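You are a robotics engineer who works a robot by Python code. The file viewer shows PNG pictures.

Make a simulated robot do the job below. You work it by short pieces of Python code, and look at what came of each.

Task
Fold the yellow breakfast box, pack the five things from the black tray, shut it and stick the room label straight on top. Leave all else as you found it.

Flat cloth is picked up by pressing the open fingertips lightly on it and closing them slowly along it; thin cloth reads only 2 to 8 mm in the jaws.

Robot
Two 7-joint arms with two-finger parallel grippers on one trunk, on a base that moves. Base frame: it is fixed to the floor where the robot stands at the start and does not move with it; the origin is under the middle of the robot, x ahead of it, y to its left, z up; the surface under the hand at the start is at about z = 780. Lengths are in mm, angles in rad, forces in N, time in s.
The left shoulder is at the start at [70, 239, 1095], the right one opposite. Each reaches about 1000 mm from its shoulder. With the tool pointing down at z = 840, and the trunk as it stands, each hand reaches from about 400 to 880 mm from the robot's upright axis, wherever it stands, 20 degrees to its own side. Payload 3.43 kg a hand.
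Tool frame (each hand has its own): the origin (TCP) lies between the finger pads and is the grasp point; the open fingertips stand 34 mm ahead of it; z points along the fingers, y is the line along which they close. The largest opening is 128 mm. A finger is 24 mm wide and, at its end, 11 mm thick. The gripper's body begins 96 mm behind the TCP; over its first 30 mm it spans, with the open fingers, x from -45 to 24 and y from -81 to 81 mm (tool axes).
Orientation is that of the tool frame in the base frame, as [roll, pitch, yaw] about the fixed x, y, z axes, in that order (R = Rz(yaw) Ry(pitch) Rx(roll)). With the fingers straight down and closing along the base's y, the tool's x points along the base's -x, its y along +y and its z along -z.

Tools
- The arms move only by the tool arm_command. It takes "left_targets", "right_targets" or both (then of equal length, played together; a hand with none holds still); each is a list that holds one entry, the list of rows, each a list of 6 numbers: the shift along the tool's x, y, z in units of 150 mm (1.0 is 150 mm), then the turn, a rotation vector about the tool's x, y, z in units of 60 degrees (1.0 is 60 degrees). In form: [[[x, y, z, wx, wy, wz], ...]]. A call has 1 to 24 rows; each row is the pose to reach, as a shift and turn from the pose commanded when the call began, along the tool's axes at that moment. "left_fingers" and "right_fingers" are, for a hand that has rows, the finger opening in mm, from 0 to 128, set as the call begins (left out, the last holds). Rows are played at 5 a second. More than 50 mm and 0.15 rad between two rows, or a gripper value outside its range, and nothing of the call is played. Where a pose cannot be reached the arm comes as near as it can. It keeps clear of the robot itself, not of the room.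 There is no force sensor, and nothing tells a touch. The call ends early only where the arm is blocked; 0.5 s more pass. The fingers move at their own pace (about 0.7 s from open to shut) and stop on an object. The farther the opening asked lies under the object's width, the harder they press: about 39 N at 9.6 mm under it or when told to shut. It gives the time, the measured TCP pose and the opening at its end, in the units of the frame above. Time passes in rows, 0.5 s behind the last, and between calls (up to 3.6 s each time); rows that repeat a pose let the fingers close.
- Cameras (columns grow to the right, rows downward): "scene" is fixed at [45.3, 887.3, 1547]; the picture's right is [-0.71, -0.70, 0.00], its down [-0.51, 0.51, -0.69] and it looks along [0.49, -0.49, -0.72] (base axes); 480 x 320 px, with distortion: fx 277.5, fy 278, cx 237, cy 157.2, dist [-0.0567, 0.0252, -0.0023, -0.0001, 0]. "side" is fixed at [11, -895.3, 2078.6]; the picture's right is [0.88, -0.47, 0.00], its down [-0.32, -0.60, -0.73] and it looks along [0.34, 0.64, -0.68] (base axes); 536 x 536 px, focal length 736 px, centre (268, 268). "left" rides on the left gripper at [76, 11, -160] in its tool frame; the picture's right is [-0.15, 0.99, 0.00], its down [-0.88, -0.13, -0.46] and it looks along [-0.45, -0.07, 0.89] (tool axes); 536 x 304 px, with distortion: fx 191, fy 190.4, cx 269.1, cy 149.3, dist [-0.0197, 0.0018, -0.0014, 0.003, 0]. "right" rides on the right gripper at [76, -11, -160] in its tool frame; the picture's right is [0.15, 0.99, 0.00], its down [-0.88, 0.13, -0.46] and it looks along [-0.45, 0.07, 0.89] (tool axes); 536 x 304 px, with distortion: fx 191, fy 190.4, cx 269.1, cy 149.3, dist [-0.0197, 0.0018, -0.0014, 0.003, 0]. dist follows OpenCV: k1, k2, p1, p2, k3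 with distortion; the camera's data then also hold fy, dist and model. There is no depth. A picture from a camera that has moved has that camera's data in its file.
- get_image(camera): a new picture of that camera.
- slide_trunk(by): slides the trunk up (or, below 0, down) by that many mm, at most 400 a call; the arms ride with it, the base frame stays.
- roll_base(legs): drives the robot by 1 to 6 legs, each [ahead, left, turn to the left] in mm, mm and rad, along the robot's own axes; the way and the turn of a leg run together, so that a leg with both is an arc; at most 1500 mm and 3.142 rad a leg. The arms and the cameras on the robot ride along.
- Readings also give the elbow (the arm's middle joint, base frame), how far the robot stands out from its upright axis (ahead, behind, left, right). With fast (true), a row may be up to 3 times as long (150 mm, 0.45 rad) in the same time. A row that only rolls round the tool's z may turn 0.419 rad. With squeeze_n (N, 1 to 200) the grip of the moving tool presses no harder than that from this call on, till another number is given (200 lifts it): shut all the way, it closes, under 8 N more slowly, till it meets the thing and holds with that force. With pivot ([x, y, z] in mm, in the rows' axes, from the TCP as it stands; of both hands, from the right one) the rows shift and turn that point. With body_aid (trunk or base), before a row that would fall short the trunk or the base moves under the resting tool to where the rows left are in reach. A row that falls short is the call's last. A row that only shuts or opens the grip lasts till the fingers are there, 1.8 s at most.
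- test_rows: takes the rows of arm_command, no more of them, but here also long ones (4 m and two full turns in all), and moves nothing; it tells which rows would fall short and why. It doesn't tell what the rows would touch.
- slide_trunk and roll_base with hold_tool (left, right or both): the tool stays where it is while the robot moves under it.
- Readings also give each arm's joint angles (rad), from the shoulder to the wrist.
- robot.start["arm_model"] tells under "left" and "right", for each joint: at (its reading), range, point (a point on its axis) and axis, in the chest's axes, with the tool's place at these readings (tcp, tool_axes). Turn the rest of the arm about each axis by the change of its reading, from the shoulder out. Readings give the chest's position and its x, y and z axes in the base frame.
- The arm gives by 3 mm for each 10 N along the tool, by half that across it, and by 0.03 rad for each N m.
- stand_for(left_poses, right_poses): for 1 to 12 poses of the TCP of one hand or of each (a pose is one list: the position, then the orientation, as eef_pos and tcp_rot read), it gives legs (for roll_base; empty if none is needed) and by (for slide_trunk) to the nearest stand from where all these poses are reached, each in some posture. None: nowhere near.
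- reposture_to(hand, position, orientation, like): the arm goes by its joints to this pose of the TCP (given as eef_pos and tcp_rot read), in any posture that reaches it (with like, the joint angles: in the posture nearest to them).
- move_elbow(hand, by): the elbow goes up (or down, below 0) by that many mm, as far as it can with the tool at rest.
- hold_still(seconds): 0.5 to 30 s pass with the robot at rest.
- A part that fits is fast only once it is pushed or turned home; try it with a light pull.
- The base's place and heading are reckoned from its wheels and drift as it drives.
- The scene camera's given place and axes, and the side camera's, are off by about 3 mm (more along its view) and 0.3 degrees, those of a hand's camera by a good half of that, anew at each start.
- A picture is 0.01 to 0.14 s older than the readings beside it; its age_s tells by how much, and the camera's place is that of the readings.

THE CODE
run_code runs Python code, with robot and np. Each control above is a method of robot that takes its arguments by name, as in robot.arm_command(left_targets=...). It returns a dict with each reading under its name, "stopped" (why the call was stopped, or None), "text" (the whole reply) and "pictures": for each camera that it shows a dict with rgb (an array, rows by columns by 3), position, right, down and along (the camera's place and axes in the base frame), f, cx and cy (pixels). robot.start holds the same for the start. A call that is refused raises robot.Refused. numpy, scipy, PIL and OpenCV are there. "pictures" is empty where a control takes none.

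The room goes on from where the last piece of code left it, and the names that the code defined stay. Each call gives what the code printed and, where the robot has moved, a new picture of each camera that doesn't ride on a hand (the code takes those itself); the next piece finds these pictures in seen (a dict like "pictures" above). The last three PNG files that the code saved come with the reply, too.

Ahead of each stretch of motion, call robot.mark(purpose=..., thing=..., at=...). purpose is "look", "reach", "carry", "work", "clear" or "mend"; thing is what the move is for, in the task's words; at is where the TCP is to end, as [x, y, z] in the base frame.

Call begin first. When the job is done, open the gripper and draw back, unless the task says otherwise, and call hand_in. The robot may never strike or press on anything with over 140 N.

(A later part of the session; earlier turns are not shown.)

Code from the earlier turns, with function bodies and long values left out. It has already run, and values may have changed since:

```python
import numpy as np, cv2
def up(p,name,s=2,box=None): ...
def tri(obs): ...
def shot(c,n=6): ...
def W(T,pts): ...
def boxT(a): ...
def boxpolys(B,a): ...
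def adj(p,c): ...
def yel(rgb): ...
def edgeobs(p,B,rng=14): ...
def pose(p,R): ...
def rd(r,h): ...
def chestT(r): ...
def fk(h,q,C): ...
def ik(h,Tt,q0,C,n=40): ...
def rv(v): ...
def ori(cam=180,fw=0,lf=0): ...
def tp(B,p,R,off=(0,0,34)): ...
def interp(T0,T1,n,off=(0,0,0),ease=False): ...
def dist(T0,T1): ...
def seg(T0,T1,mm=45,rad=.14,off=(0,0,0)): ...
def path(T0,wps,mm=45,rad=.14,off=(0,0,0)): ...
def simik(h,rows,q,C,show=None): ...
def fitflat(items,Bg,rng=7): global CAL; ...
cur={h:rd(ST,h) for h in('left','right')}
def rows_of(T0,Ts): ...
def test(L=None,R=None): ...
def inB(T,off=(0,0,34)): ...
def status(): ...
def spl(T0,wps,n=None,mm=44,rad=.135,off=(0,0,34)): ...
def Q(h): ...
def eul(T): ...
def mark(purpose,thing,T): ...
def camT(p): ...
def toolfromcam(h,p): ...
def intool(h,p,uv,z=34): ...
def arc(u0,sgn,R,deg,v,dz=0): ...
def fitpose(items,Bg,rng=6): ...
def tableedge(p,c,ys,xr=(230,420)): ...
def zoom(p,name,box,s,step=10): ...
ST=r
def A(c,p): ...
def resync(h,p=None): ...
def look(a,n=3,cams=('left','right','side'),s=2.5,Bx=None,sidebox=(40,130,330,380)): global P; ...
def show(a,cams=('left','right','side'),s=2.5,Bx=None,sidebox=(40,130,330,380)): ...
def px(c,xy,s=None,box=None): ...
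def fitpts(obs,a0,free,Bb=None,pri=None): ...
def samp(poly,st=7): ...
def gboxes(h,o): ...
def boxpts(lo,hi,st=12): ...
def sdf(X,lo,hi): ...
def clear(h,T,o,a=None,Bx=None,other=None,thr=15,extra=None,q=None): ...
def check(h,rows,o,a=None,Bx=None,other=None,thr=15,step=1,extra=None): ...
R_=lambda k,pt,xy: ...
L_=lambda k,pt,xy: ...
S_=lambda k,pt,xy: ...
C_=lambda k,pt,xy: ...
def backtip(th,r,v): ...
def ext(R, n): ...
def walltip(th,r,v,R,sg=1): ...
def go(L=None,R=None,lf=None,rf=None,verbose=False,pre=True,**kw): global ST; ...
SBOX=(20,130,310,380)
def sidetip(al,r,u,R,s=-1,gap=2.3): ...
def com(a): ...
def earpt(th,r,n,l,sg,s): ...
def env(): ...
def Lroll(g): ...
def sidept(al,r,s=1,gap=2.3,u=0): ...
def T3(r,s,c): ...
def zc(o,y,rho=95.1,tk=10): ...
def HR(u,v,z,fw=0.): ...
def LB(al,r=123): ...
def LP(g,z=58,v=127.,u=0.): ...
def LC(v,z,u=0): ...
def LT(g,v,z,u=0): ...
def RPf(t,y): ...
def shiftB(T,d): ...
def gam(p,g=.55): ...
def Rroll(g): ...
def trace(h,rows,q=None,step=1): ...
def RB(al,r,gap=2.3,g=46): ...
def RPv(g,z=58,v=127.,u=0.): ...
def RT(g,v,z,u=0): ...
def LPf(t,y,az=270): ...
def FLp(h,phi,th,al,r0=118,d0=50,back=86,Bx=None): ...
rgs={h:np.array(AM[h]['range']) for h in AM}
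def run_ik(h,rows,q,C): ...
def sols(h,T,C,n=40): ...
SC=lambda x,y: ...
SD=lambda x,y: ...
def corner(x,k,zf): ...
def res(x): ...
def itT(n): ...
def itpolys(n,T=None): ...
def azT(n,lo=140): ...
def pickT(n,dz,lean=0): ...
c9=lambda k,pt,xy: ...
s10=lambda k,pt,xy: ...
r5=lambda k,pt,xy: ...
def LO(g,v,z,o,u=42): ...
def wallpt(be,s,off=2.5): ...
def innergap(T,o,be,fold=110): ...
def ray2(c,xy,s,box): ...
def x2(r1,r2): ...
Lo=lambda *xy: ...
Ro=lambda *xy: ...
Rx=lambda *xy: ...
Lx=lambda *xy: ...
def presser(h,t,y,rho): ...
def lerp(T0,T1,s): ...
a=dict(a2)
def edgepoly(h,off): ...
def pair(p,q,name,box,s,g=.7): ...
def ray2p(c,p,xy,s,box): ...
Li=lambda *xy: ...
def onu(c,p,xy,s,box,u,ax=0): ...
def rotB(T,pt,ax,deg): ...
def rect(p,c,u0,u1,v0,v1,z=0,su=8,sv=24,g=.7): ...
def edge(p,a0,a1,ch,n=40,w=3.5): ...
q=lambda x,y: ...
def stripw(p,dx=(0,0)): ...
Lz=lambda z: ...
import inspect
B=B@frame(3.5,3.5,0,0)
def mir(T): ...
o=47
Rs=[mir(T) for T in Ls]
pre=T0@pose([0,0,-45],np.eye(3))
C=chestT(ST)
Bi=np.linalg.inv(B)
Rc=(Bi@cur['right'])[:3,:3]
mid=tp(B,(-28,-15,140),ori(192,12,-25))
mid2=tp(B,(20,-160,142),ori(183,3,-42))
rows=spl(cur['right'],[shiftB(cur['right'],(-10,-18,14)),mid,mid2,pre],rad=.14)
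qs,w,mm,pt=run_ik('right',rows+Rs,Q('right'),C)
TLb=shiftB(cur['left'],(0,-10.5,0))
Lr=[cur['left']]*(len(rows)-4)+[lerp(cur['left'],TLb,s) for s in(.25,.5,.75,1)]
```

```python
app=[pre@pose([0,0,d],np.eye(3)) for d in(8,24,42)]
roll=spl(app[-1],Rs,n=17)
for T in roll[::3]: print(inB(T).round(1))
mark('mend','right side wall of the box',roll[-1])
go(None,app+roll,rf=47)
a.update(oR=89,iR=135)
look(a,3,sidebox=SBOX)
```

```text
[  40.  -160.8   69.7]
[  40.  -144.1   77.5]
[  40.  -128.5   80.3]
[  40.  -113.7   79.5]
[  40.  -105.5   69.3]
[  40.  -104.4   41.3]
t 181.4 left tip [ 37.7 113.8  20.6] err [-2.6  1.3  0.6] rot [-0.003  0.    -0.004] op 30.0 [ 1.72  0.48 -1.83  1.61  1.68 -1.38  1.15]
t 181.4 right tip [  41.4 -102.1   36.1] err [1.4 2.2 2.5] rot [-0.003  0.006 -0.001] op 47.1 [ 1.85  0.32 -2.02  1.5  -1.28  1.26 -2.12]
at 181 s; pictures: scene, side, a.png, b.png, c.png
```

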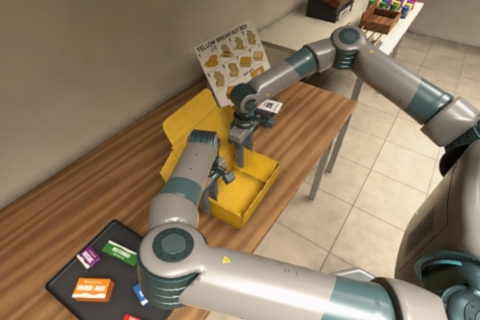

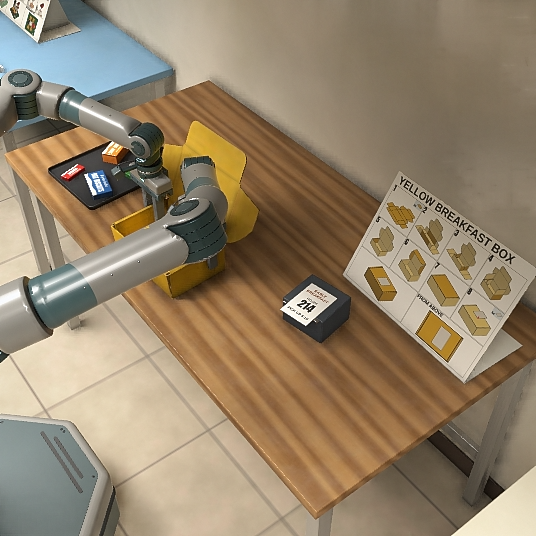

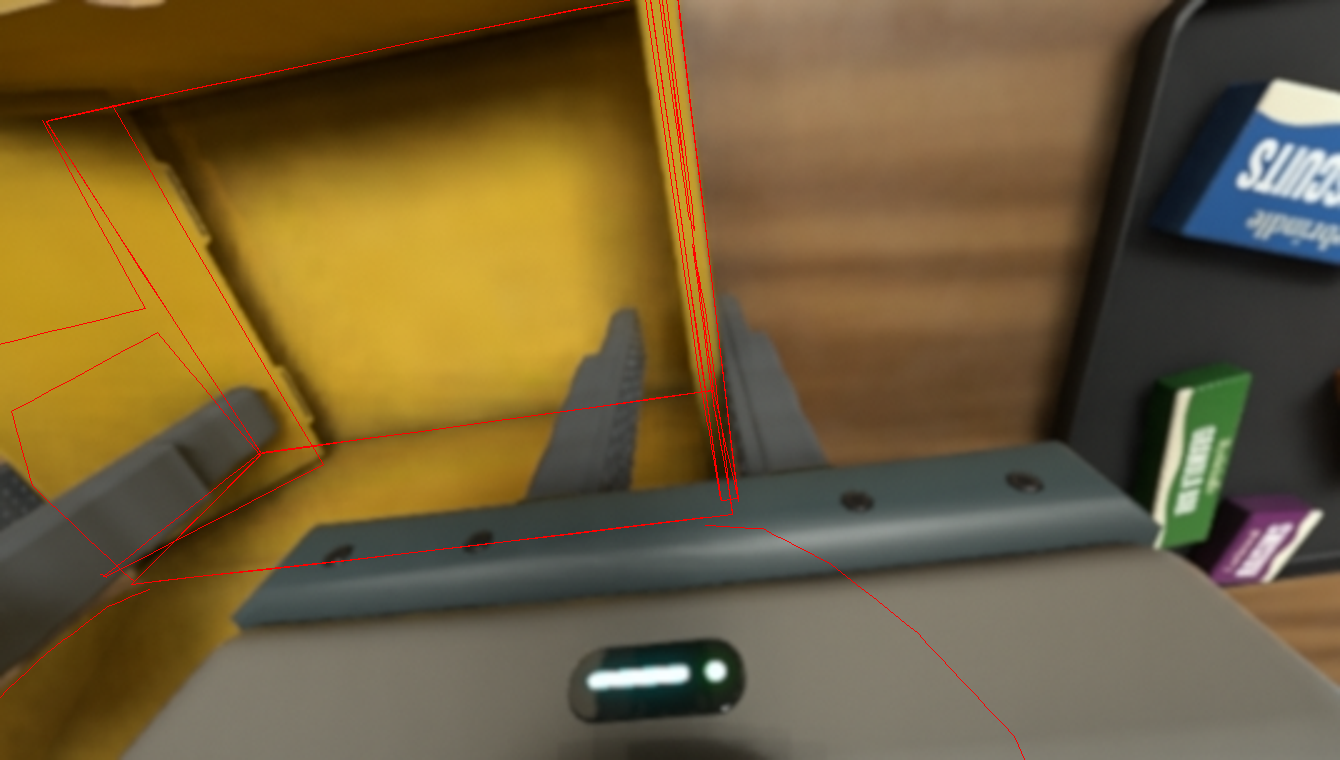

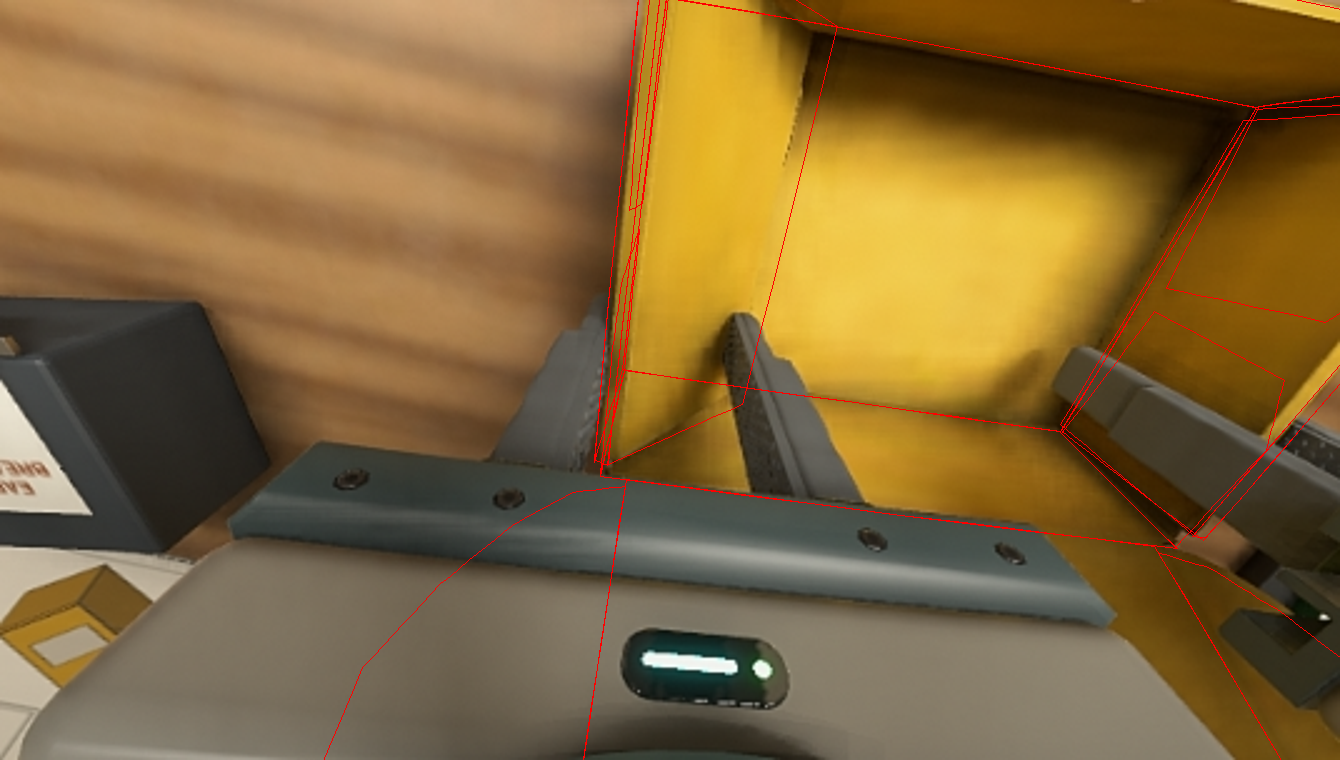

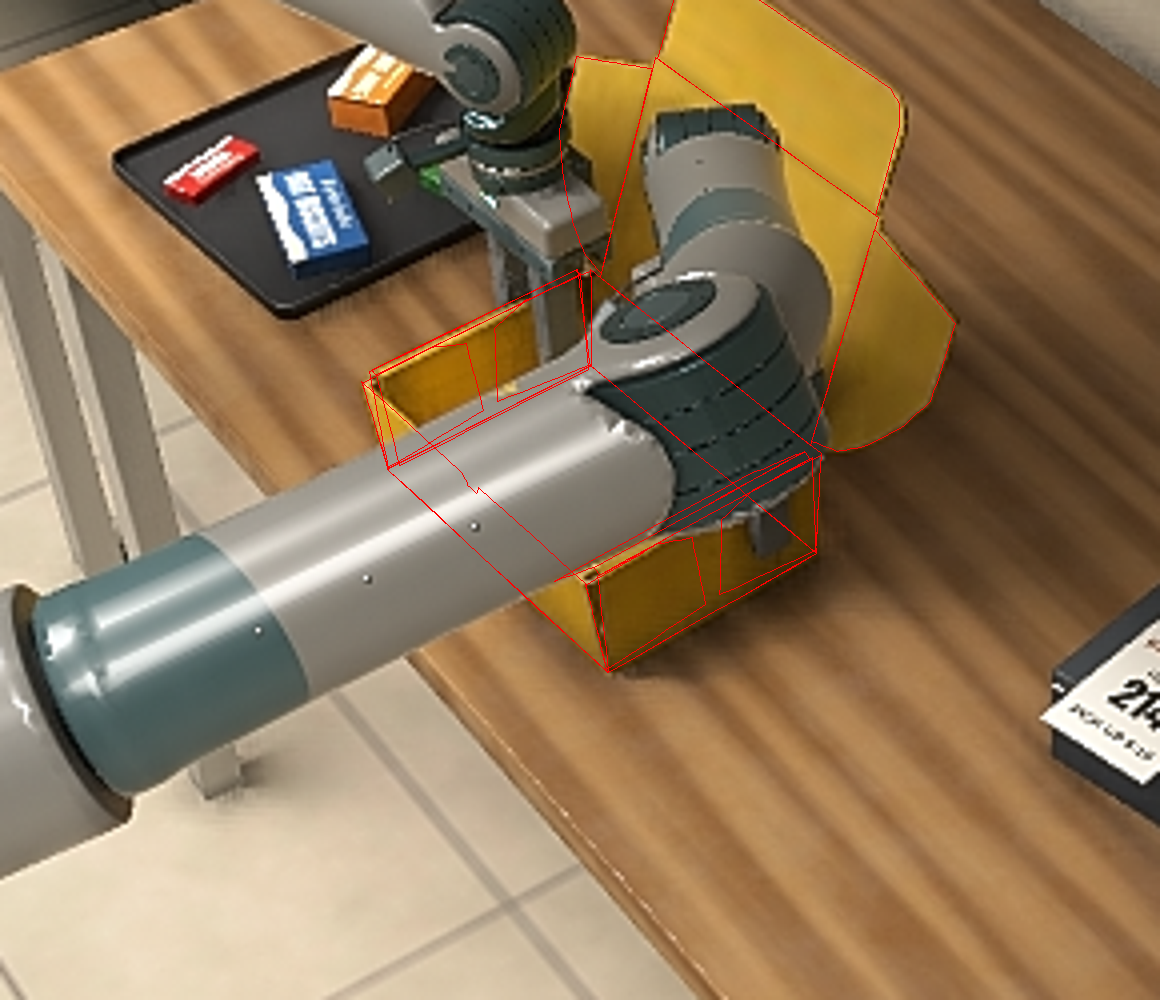

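```python
TpinR=tp(B,(41,-124.6,30),Rroll(-3))
rows=[lerp(cur['right'],TpinR,s) for s in(.3,.6,.85,1,1,1)]
mark('work','inner wall of the right side',TpinR)
go(None,rows,rf=0,squeeze_n=20)
a.update(oR=89.5,iR=180)
look(a,4,sidebox=SBOX)
```

```text
t 183.6 left tip [ 37.7 113.5  20.9] err [-2.6  1.   0.9] rot [-0.002  0.    -0.004] op 30.0 [ 1.72  0.48 -1.83  1.61  1.69 -1.39  1.15]
t 183.6 right tip [  42.3 -123.9   32.6] err [1.3 0.7 2.6] rot [ 0.011  0.005 -0.002] op 10.0 [ 1.87  0.34 -2.05  1.52 -1.27  1.26 -2.13]
at 184 s; pictures: scene, side, a.png, b.png, c.png
```

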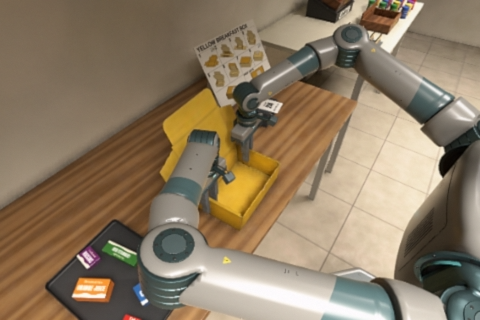

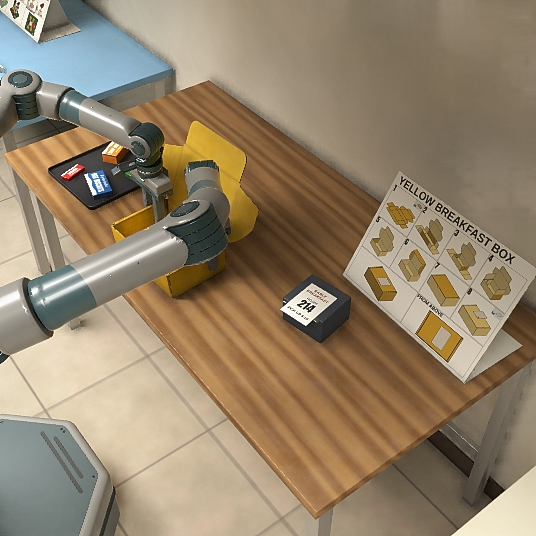

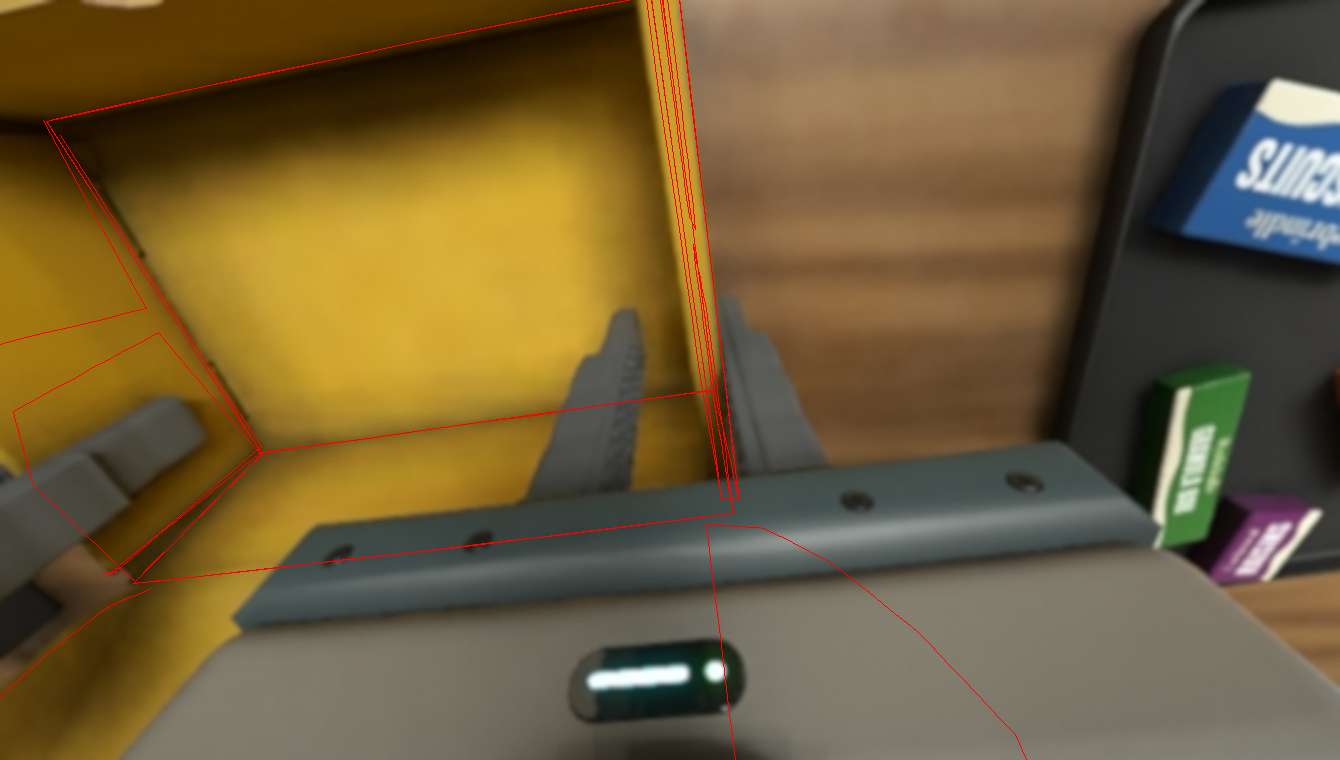

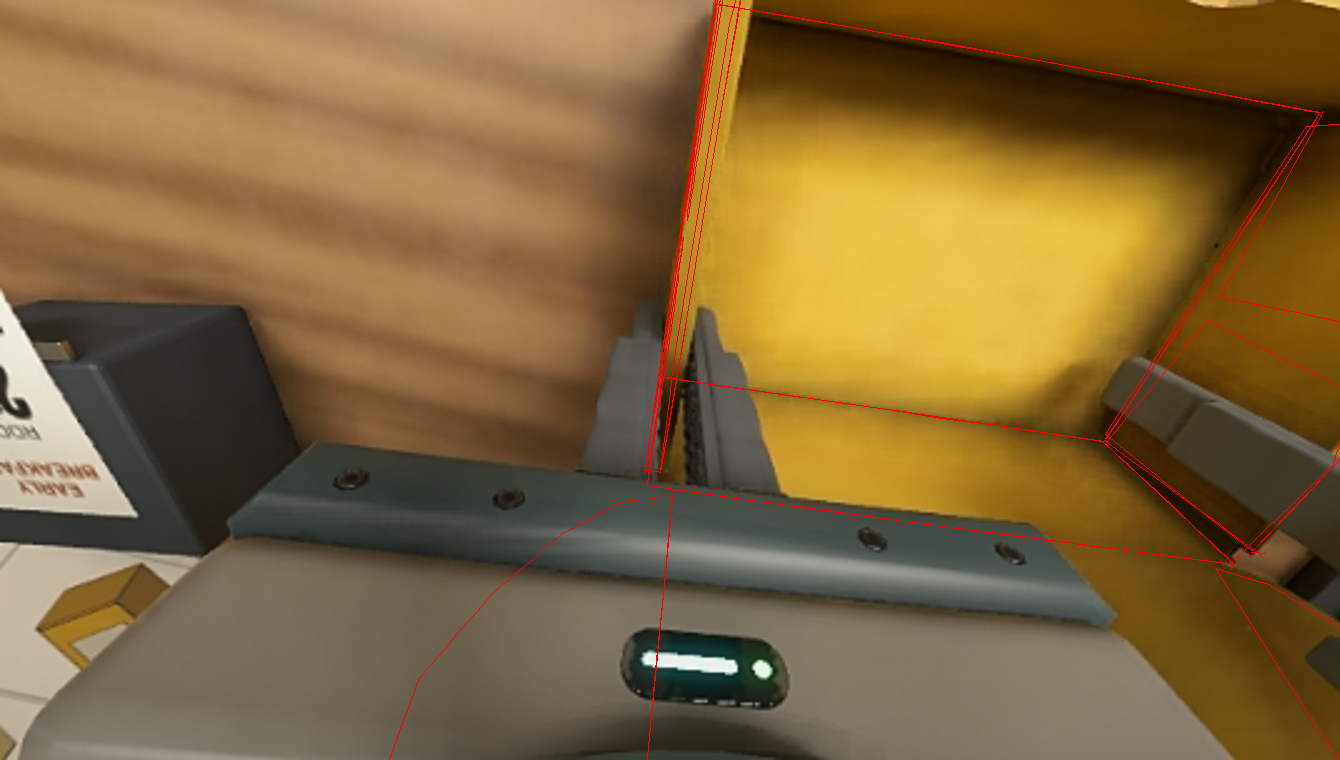

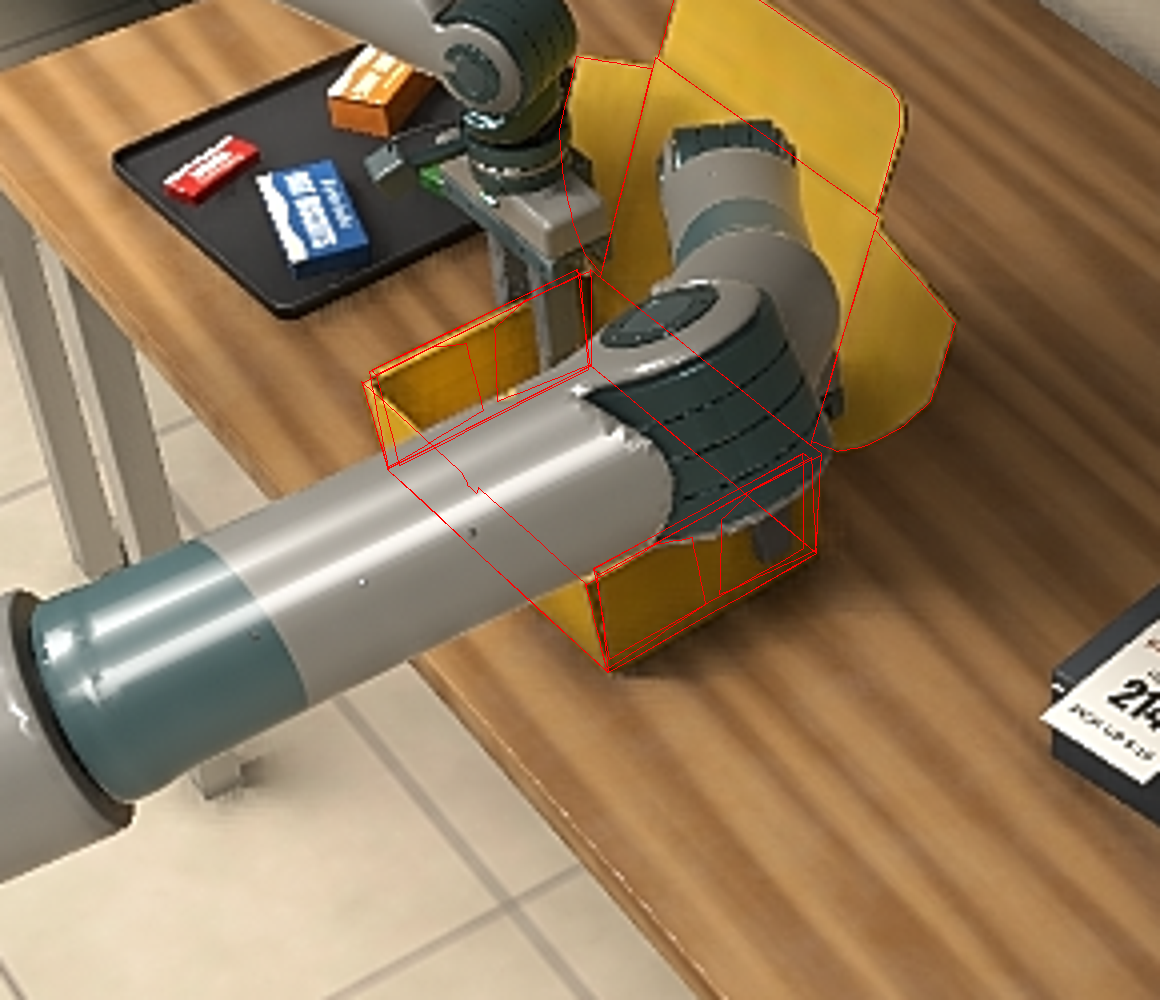

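```python
PpinL=shot('left',8);PpinR=shot('right',8)
up(gam(PpinL,.6),'a.png',8,(0,30,140,200))
up(gam(PpinR,.55),'b.png',8,(420,20,536,240))
for t,y,rho in [(56,45,-9),(52,42,-9),(52,45,-9),(50,40,-9),(54,50,-9),(54,40,-9)]:
    R,off=presser('left',t,y,rho);T=tp(B,(-36,-121.2,85),R,off)
    rows=spl(cur['left'],[shiftB(cur['left'],(0,8,40)),tp(B,(25,105,105),ori(185,5,8)),tp(B,(-30,0,130),ori(178,18,30)),shiftB(T,(0,0,22)),T],rad=.14)
    qs,w,mm,pt=run_ik('left',rows,Q('left'),C);print(t,y,rho,len(rows),round(w,1),round(mm,2),np.abs(qs[:,5]).min().round(2),qs[-1].round(2),off,R[:,2].round(2))
    print('   ',clear('left',shiftB(T,(0,0,-3)),0,a,other=(cur['right'],10),thr=20,q=qs[-1]))
```

```text
56 45 -9 14 0.1 0.2 0.94 [ 1.24  0.38 -1.38  2.22  0.51 -1.29  2.79] [ 0. 11. 34.] [ 0.59 -0.59 -0.56]
    [(-1.5, 'f+', 'bR'), (-0.5, 'f+', 'iR'), (0.3, 'f+', 'oR'), (2.8, 'f+', 'feR'), (6.1, 'f-', 'bR'), (7.0, 'f-', 'iR'), (8.3, 'f-', 'oR'), (12.1, 'f-', 'feR'), (17.2, 'F+', 'bR'), (17.4, 'F+', 'iR'), (25.9, 'body', 'o_cam')]
52 42 -9 14 0.1 0.21 0.94 [ 1.35  0.4  -1.45  2.18  0.65 -1.21  2.79] [ 0. 11. 34.] [ 0.53 -0.59 -0.62]
    [(-1.3, 'f+', 'bR'), (-0.3, 'f+', 'iR'), (0.5, 'f+', 'oR'), (2.8, 'f+', 'feR'), (5.6, 'f-', 'bR'), (6.4, 'f-', 'iR'), (7.8, 'f-', 'oR'), (11.8, 'f-', 'feR'), (15.6, 'body', 'o_cam'), (19.3, 'F+', 'bR'), (19.6, 'F+', 'iR')]
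52 45 -9 14 0.1 0.2 0.95 [ 1.29  0.37 -1.39  2.19  0.61 -1.31  2.79] [ 0. 11. 34.] [ 0.56 -0.56 -0.62]
    [(-1.4, 'f+', 'bR'), (-0.4, 'f+', 'iR'), (0.2, 'f+', 'oR'), (2.8, 'f+', 'feR'), (5.7, 'f-', 'bR'), (6.5, 'f-', 'iR'), (7.8, 'f-', 'oR'), (11.9, 'f-', 'feR'), (15.4, 'body', 'o_cam'), (18.5, 'F+', 'bR'), (18.8, 'F+', 'iR')]
50 40 -9 14 0.0 0.23 0.95 [ 1.41  0.4  -1.49  2.15  0.72 -1.15  2.77] [ 0. 11. 34.] [ 0.49 -0.59 -0.64]
    [(-1.2, 'f+', 'bR'), (-0.4, 'f+', 'iR'), (0.6, 'f+', 'oR'), (2.9, 'f+', 'feR'), (5.2, 'f-', 'bR'), (6.1, 'f-', 'iR'), (7.5, 'f-', 'oR'), (10.9, 'body', 'o_cam'), (11.7, 'f-', 'feR'), (33.2, 'body', 'o_flange'), (36.8, 'body', 'o_body'), (38.9, 'body', 'o_wrist')]
54 50 -9 15 0.1 0.2 0.95 [ 1.18  0.32 -1.3   2.21  0.5  -1.45  2.79] [ 0. 11. 34.] [ 0.62 -0.52 -0.59]
    [(-1.5, 'f+', 'bR'), (-0.6, 'f+', 'iR'), (-0.0, 'f+', 'oR'), (2.8, 'f+', 'feR'), (6.0, 'f-', 'bR'), (6.9, 'f-', 'iR'), (8.1, 'f-', 'oR'), (12.1, 'f-', 'feR'), (16.4, 'F+', 'bR'), (16.9, 'F+', 'iR'), (20.4, 'body', 'o_cam')]
54 40 -9 14 0.0 0.23 0.93 [ 1.34  0.42 -1.46  2.19  0.62 -1.15  2.77] [ 0. 11. 34.] [ 0.52 -0.62 -0.59]
    [(-1.4, 'f+', 'bR'), (-0.3, 'f+', 'iR'), (0.7, 'f+', 'oR'), (2.9, 'f+', 'feR'), (5.7, 'f-', 'bR'), (6.5, 'f-', 'iR'), (8.0, 'f-', 'oR'), (11.9, 'f-', 'feR'), (19.4, 'F+', 'bR'), (19.5, 'F+', 'iR'), (21.0, 'body', 'o_cam')]
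at 184 s; pictures: a.png, b.png
```

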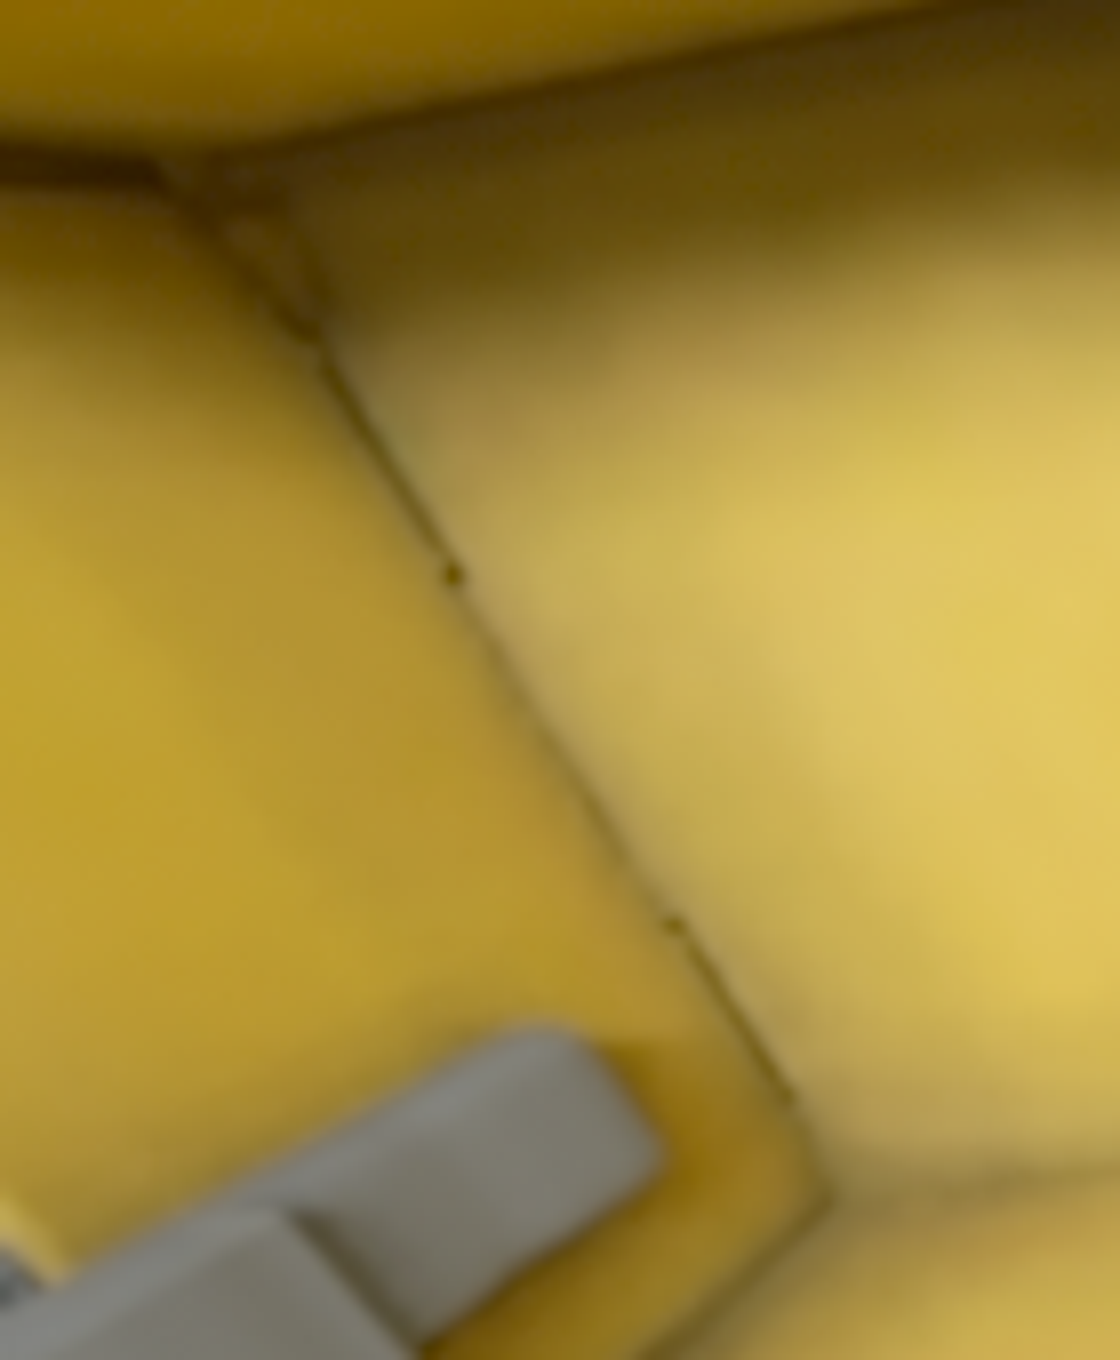

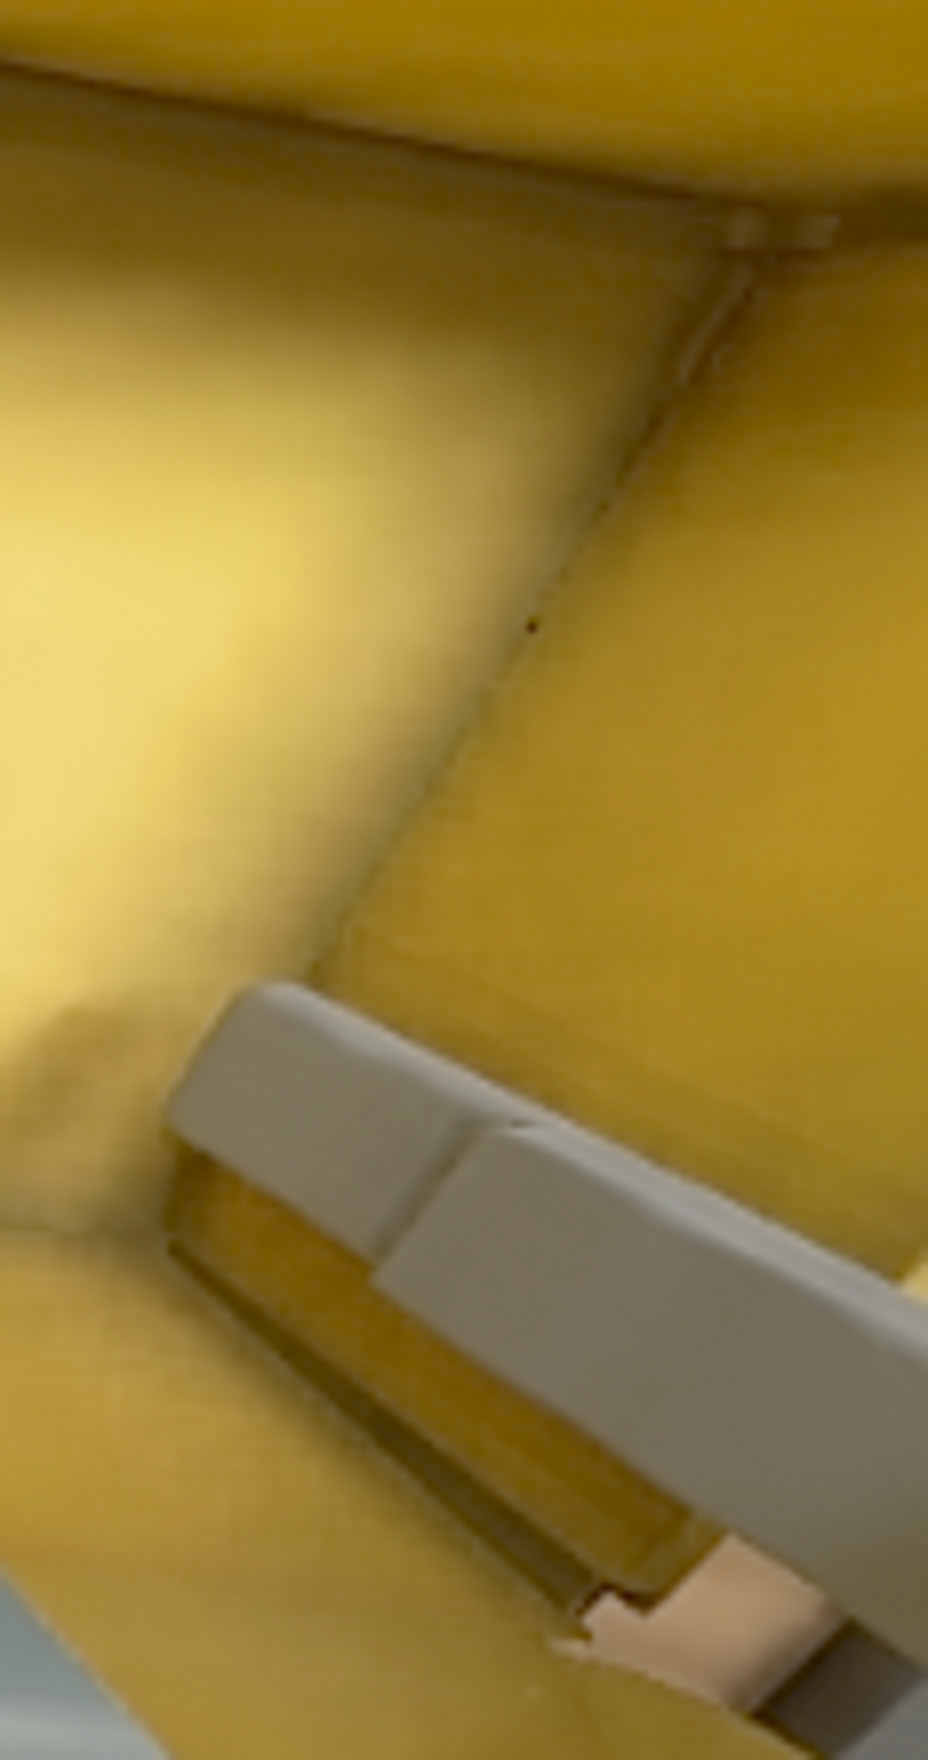

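```python
PLs,OFL=presser('left',56,45,-9)
TpL=tp(B,(-37,-120,85),PLs,OFL)
rows=spl(cur['left'],[shiftB(cur['left'],(-1,9,30)),tp(B,(34,119,92),ori(181,2,3)),tp(B,(10,70,125),ori(182,10,16)),tp(B,(-32,-45,135),(Bi@lerp(cur['left'],TpL,.8))[:3,:3]),shiftB(TpL,(0,0,24))],rad=.14)
print(len(rows));trace('left',rows,step=2)
check('left',rows,30,a,other=(cur['right'],10),thr=15)
```

```text
12
0 [ 39. 121.  61.] [ 1.77  0.51 -1.8   1.61  1.73 -1.42  1.12] e0 [-138.  408.  373.]
2 [ 19.  90. 118.] [ 1.82  0.61 -1.71  1.79  1.72 -1.3   1.23] e0 [-161.  448.  390.]
4 [ -2.  45. 129.] [ 1.8   0.65 -1.68  1.95  1.62 -1.12  1.52] e0 [-167.  462.  382.]
6 [-19.  14. 133.] [ 1.77  0.67 -1.67  2.08  1.44 -1.01  1.92] e0 [-169.  468.  373.]
8 [-31. -23. 135.] [ 1.71  0.64 -1.64  2.2   1.15 -0.97  2.39] e0 [-160.  458.  353.]
10 [-32. -82. 129.] [ 1.55  0.51 -1.56  2.25  0.77 -1.11  2.82] e0 [-133.  409.  295.]
11 [ -31. -123.  118.] [ 1.27  0.38 -1.35  2.23  0.57 -1.31  2.79] e0 [-132.  359.  191.]
0 [ 39. 121.  61.] f+/oL:9 f+/bL:10 f+/beL:11 f-/iL:13 f-/bL:14 F+/bL:14 F+/oL:15
1 [ 32. 117.  98.] f+/bL:13 f+/oL:14
2 [ 19.  90. 118.] 
3 [  7.  64. 126.] 
4 [ -2.  45. 129.] 
5 [-11.  29. 131.] 
6 [-19.  14. 133.] 
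7 [-26.  -3. 134.] f-/o_body:31
8 [-31. -23. 135.] f-/o_body:26
9 [-32. -47. 135.] f-/o_body:26
10 [-32. -82. 129.] f-/o_body:28
11 [ -31. -123.  118.] f+/bR:13 f+/iR:14 F-/o_cam:27 body/o_cam:27 f-/o_body:34
at 184 s; pictures: none, as the robot has not moved
```

```python
mark('reach','top of the right inner wall',rows[-1])
go(rows,None)
look(a,4,('left','right','scene'))
```

```text
t 186.6 left tip [ -32.2 -119.5  116.1] err [-0.7  3.6 -1.9] rot [-0.001  0.003 -0.003] op 29.4 [ 1.34  0.4  -1.42  2.25  0.57 -1.28  2.86]
t 186.6 right tip [  41.8 -121.9   32.9] err [0.8 2.7 2.9] rot [ 0.025  0.006 -0.002] op 9.0 [ 1.87  0.35 -2.05  1.52 -1.27  1.25 -2.14]
at 187 s; pictures: scene, side, a.png, b.png, c.png
```

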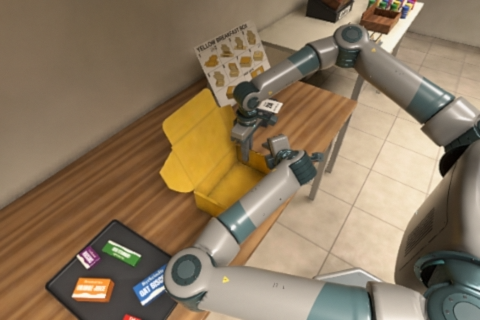

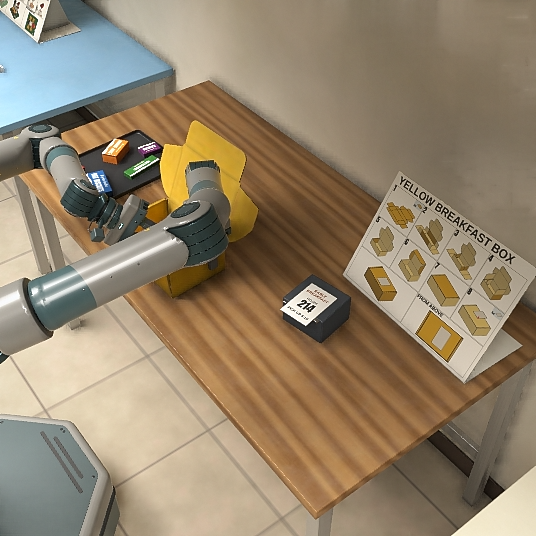

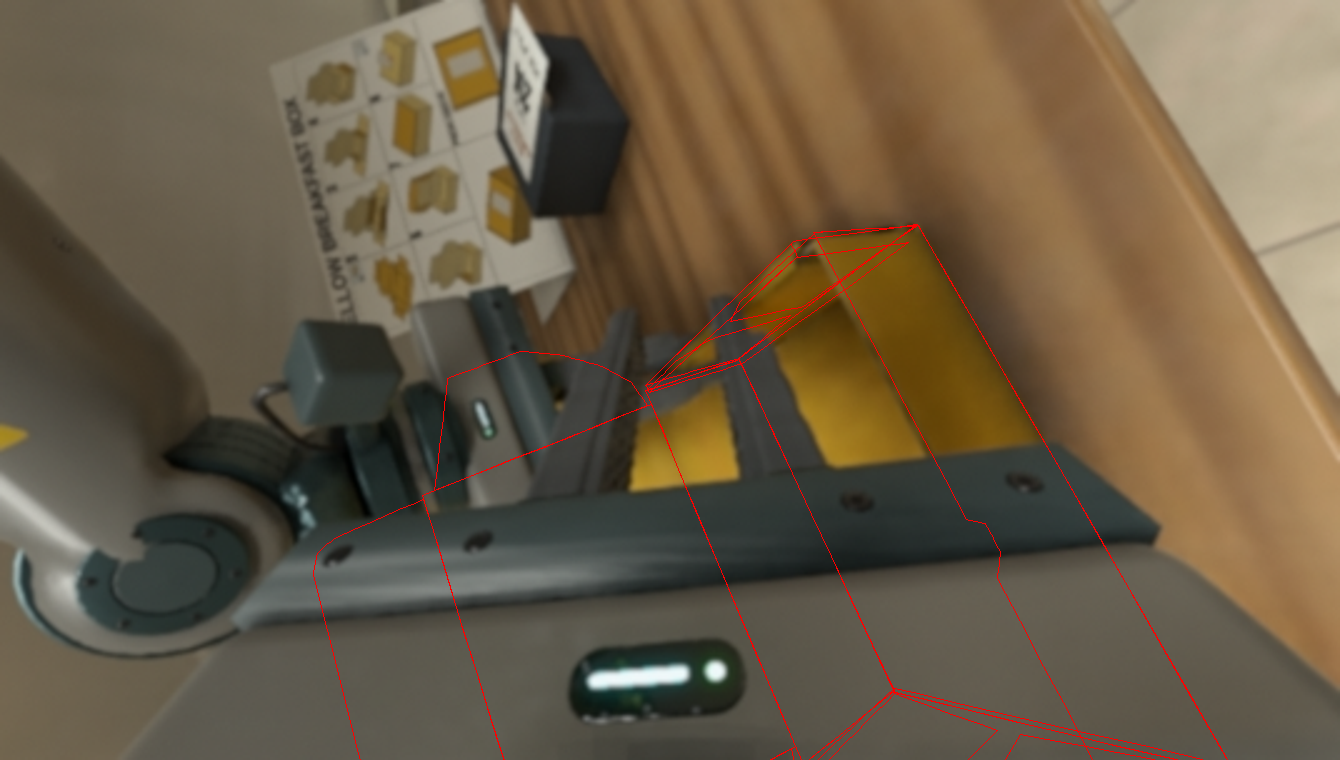

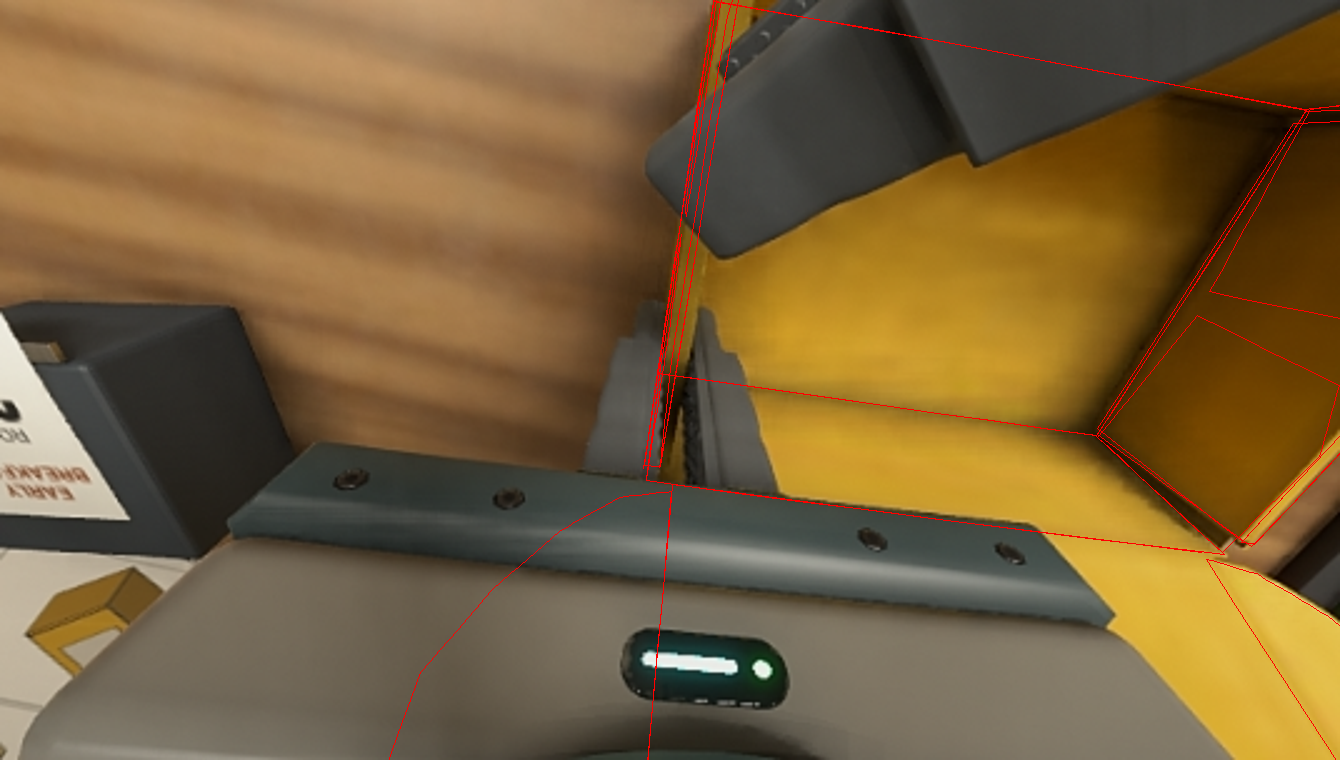

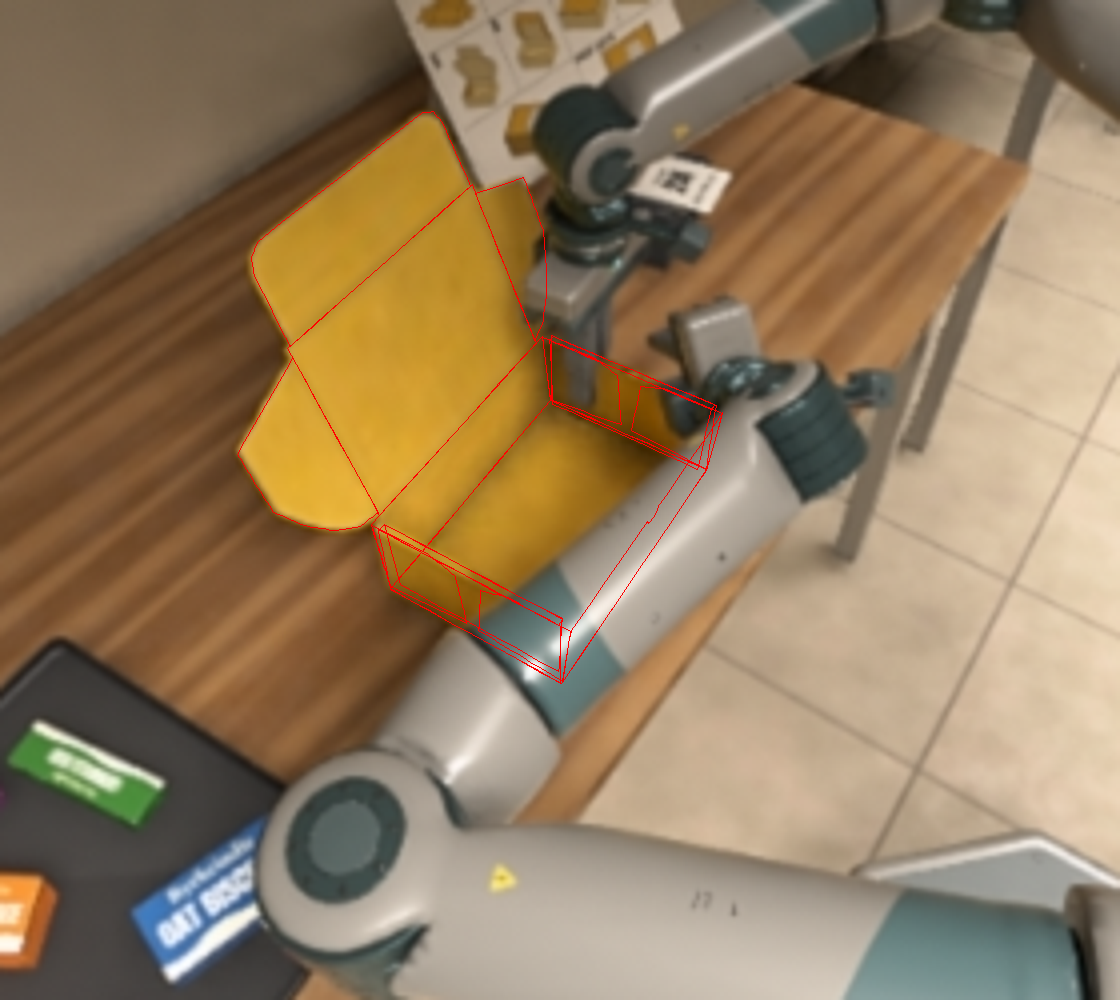

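```python
TpL=shiftB(TpL,(0,-2.5,1))
def prs(d): return shiftB(TpL,(.21*max(d,0),-.09*max(d,0),-d))
Lr=[prs(d) for d in(-13,-3,3,9,15,21,21,21)]
Rr=[shiftB(TpinR,(0,0,-d)) for d in(0,0,1,5,10,14,17,17)]
mark('work','top of the right inner wall',TpL)
go(Lr,Rr,lf=0)
P1L=shot('left',8);P1R=shot('right',8)
up(gam(P1L,.7),'a.png',8,(240,80,380,180))
up(P1R,'b.png',2.5)
print(inB(rd(ST,'left'),OFL))
```

```text
t 188.5 left tip [ -33.4 -122.9   87. ] err [-6.3  4.6 13. ] rot [-0.016 -0.014 -0.012] op 0.2 [ 1.11  0.37 -1.28  2.22  0.47 -1.31  2.68]
t 188.5 right tip [  41.7 -122.7   28.3] err [ 0.7  1.9 15.3] rot [ 0.021 -0.008  0.001] op 9.8 [ 1.85  0.34 -2.06  1.51 -1.29  1.24 -2.14]
[ -38.745 -119.901   77.852]
at 189 s; pictures: scene, side, a.png, b.png
```

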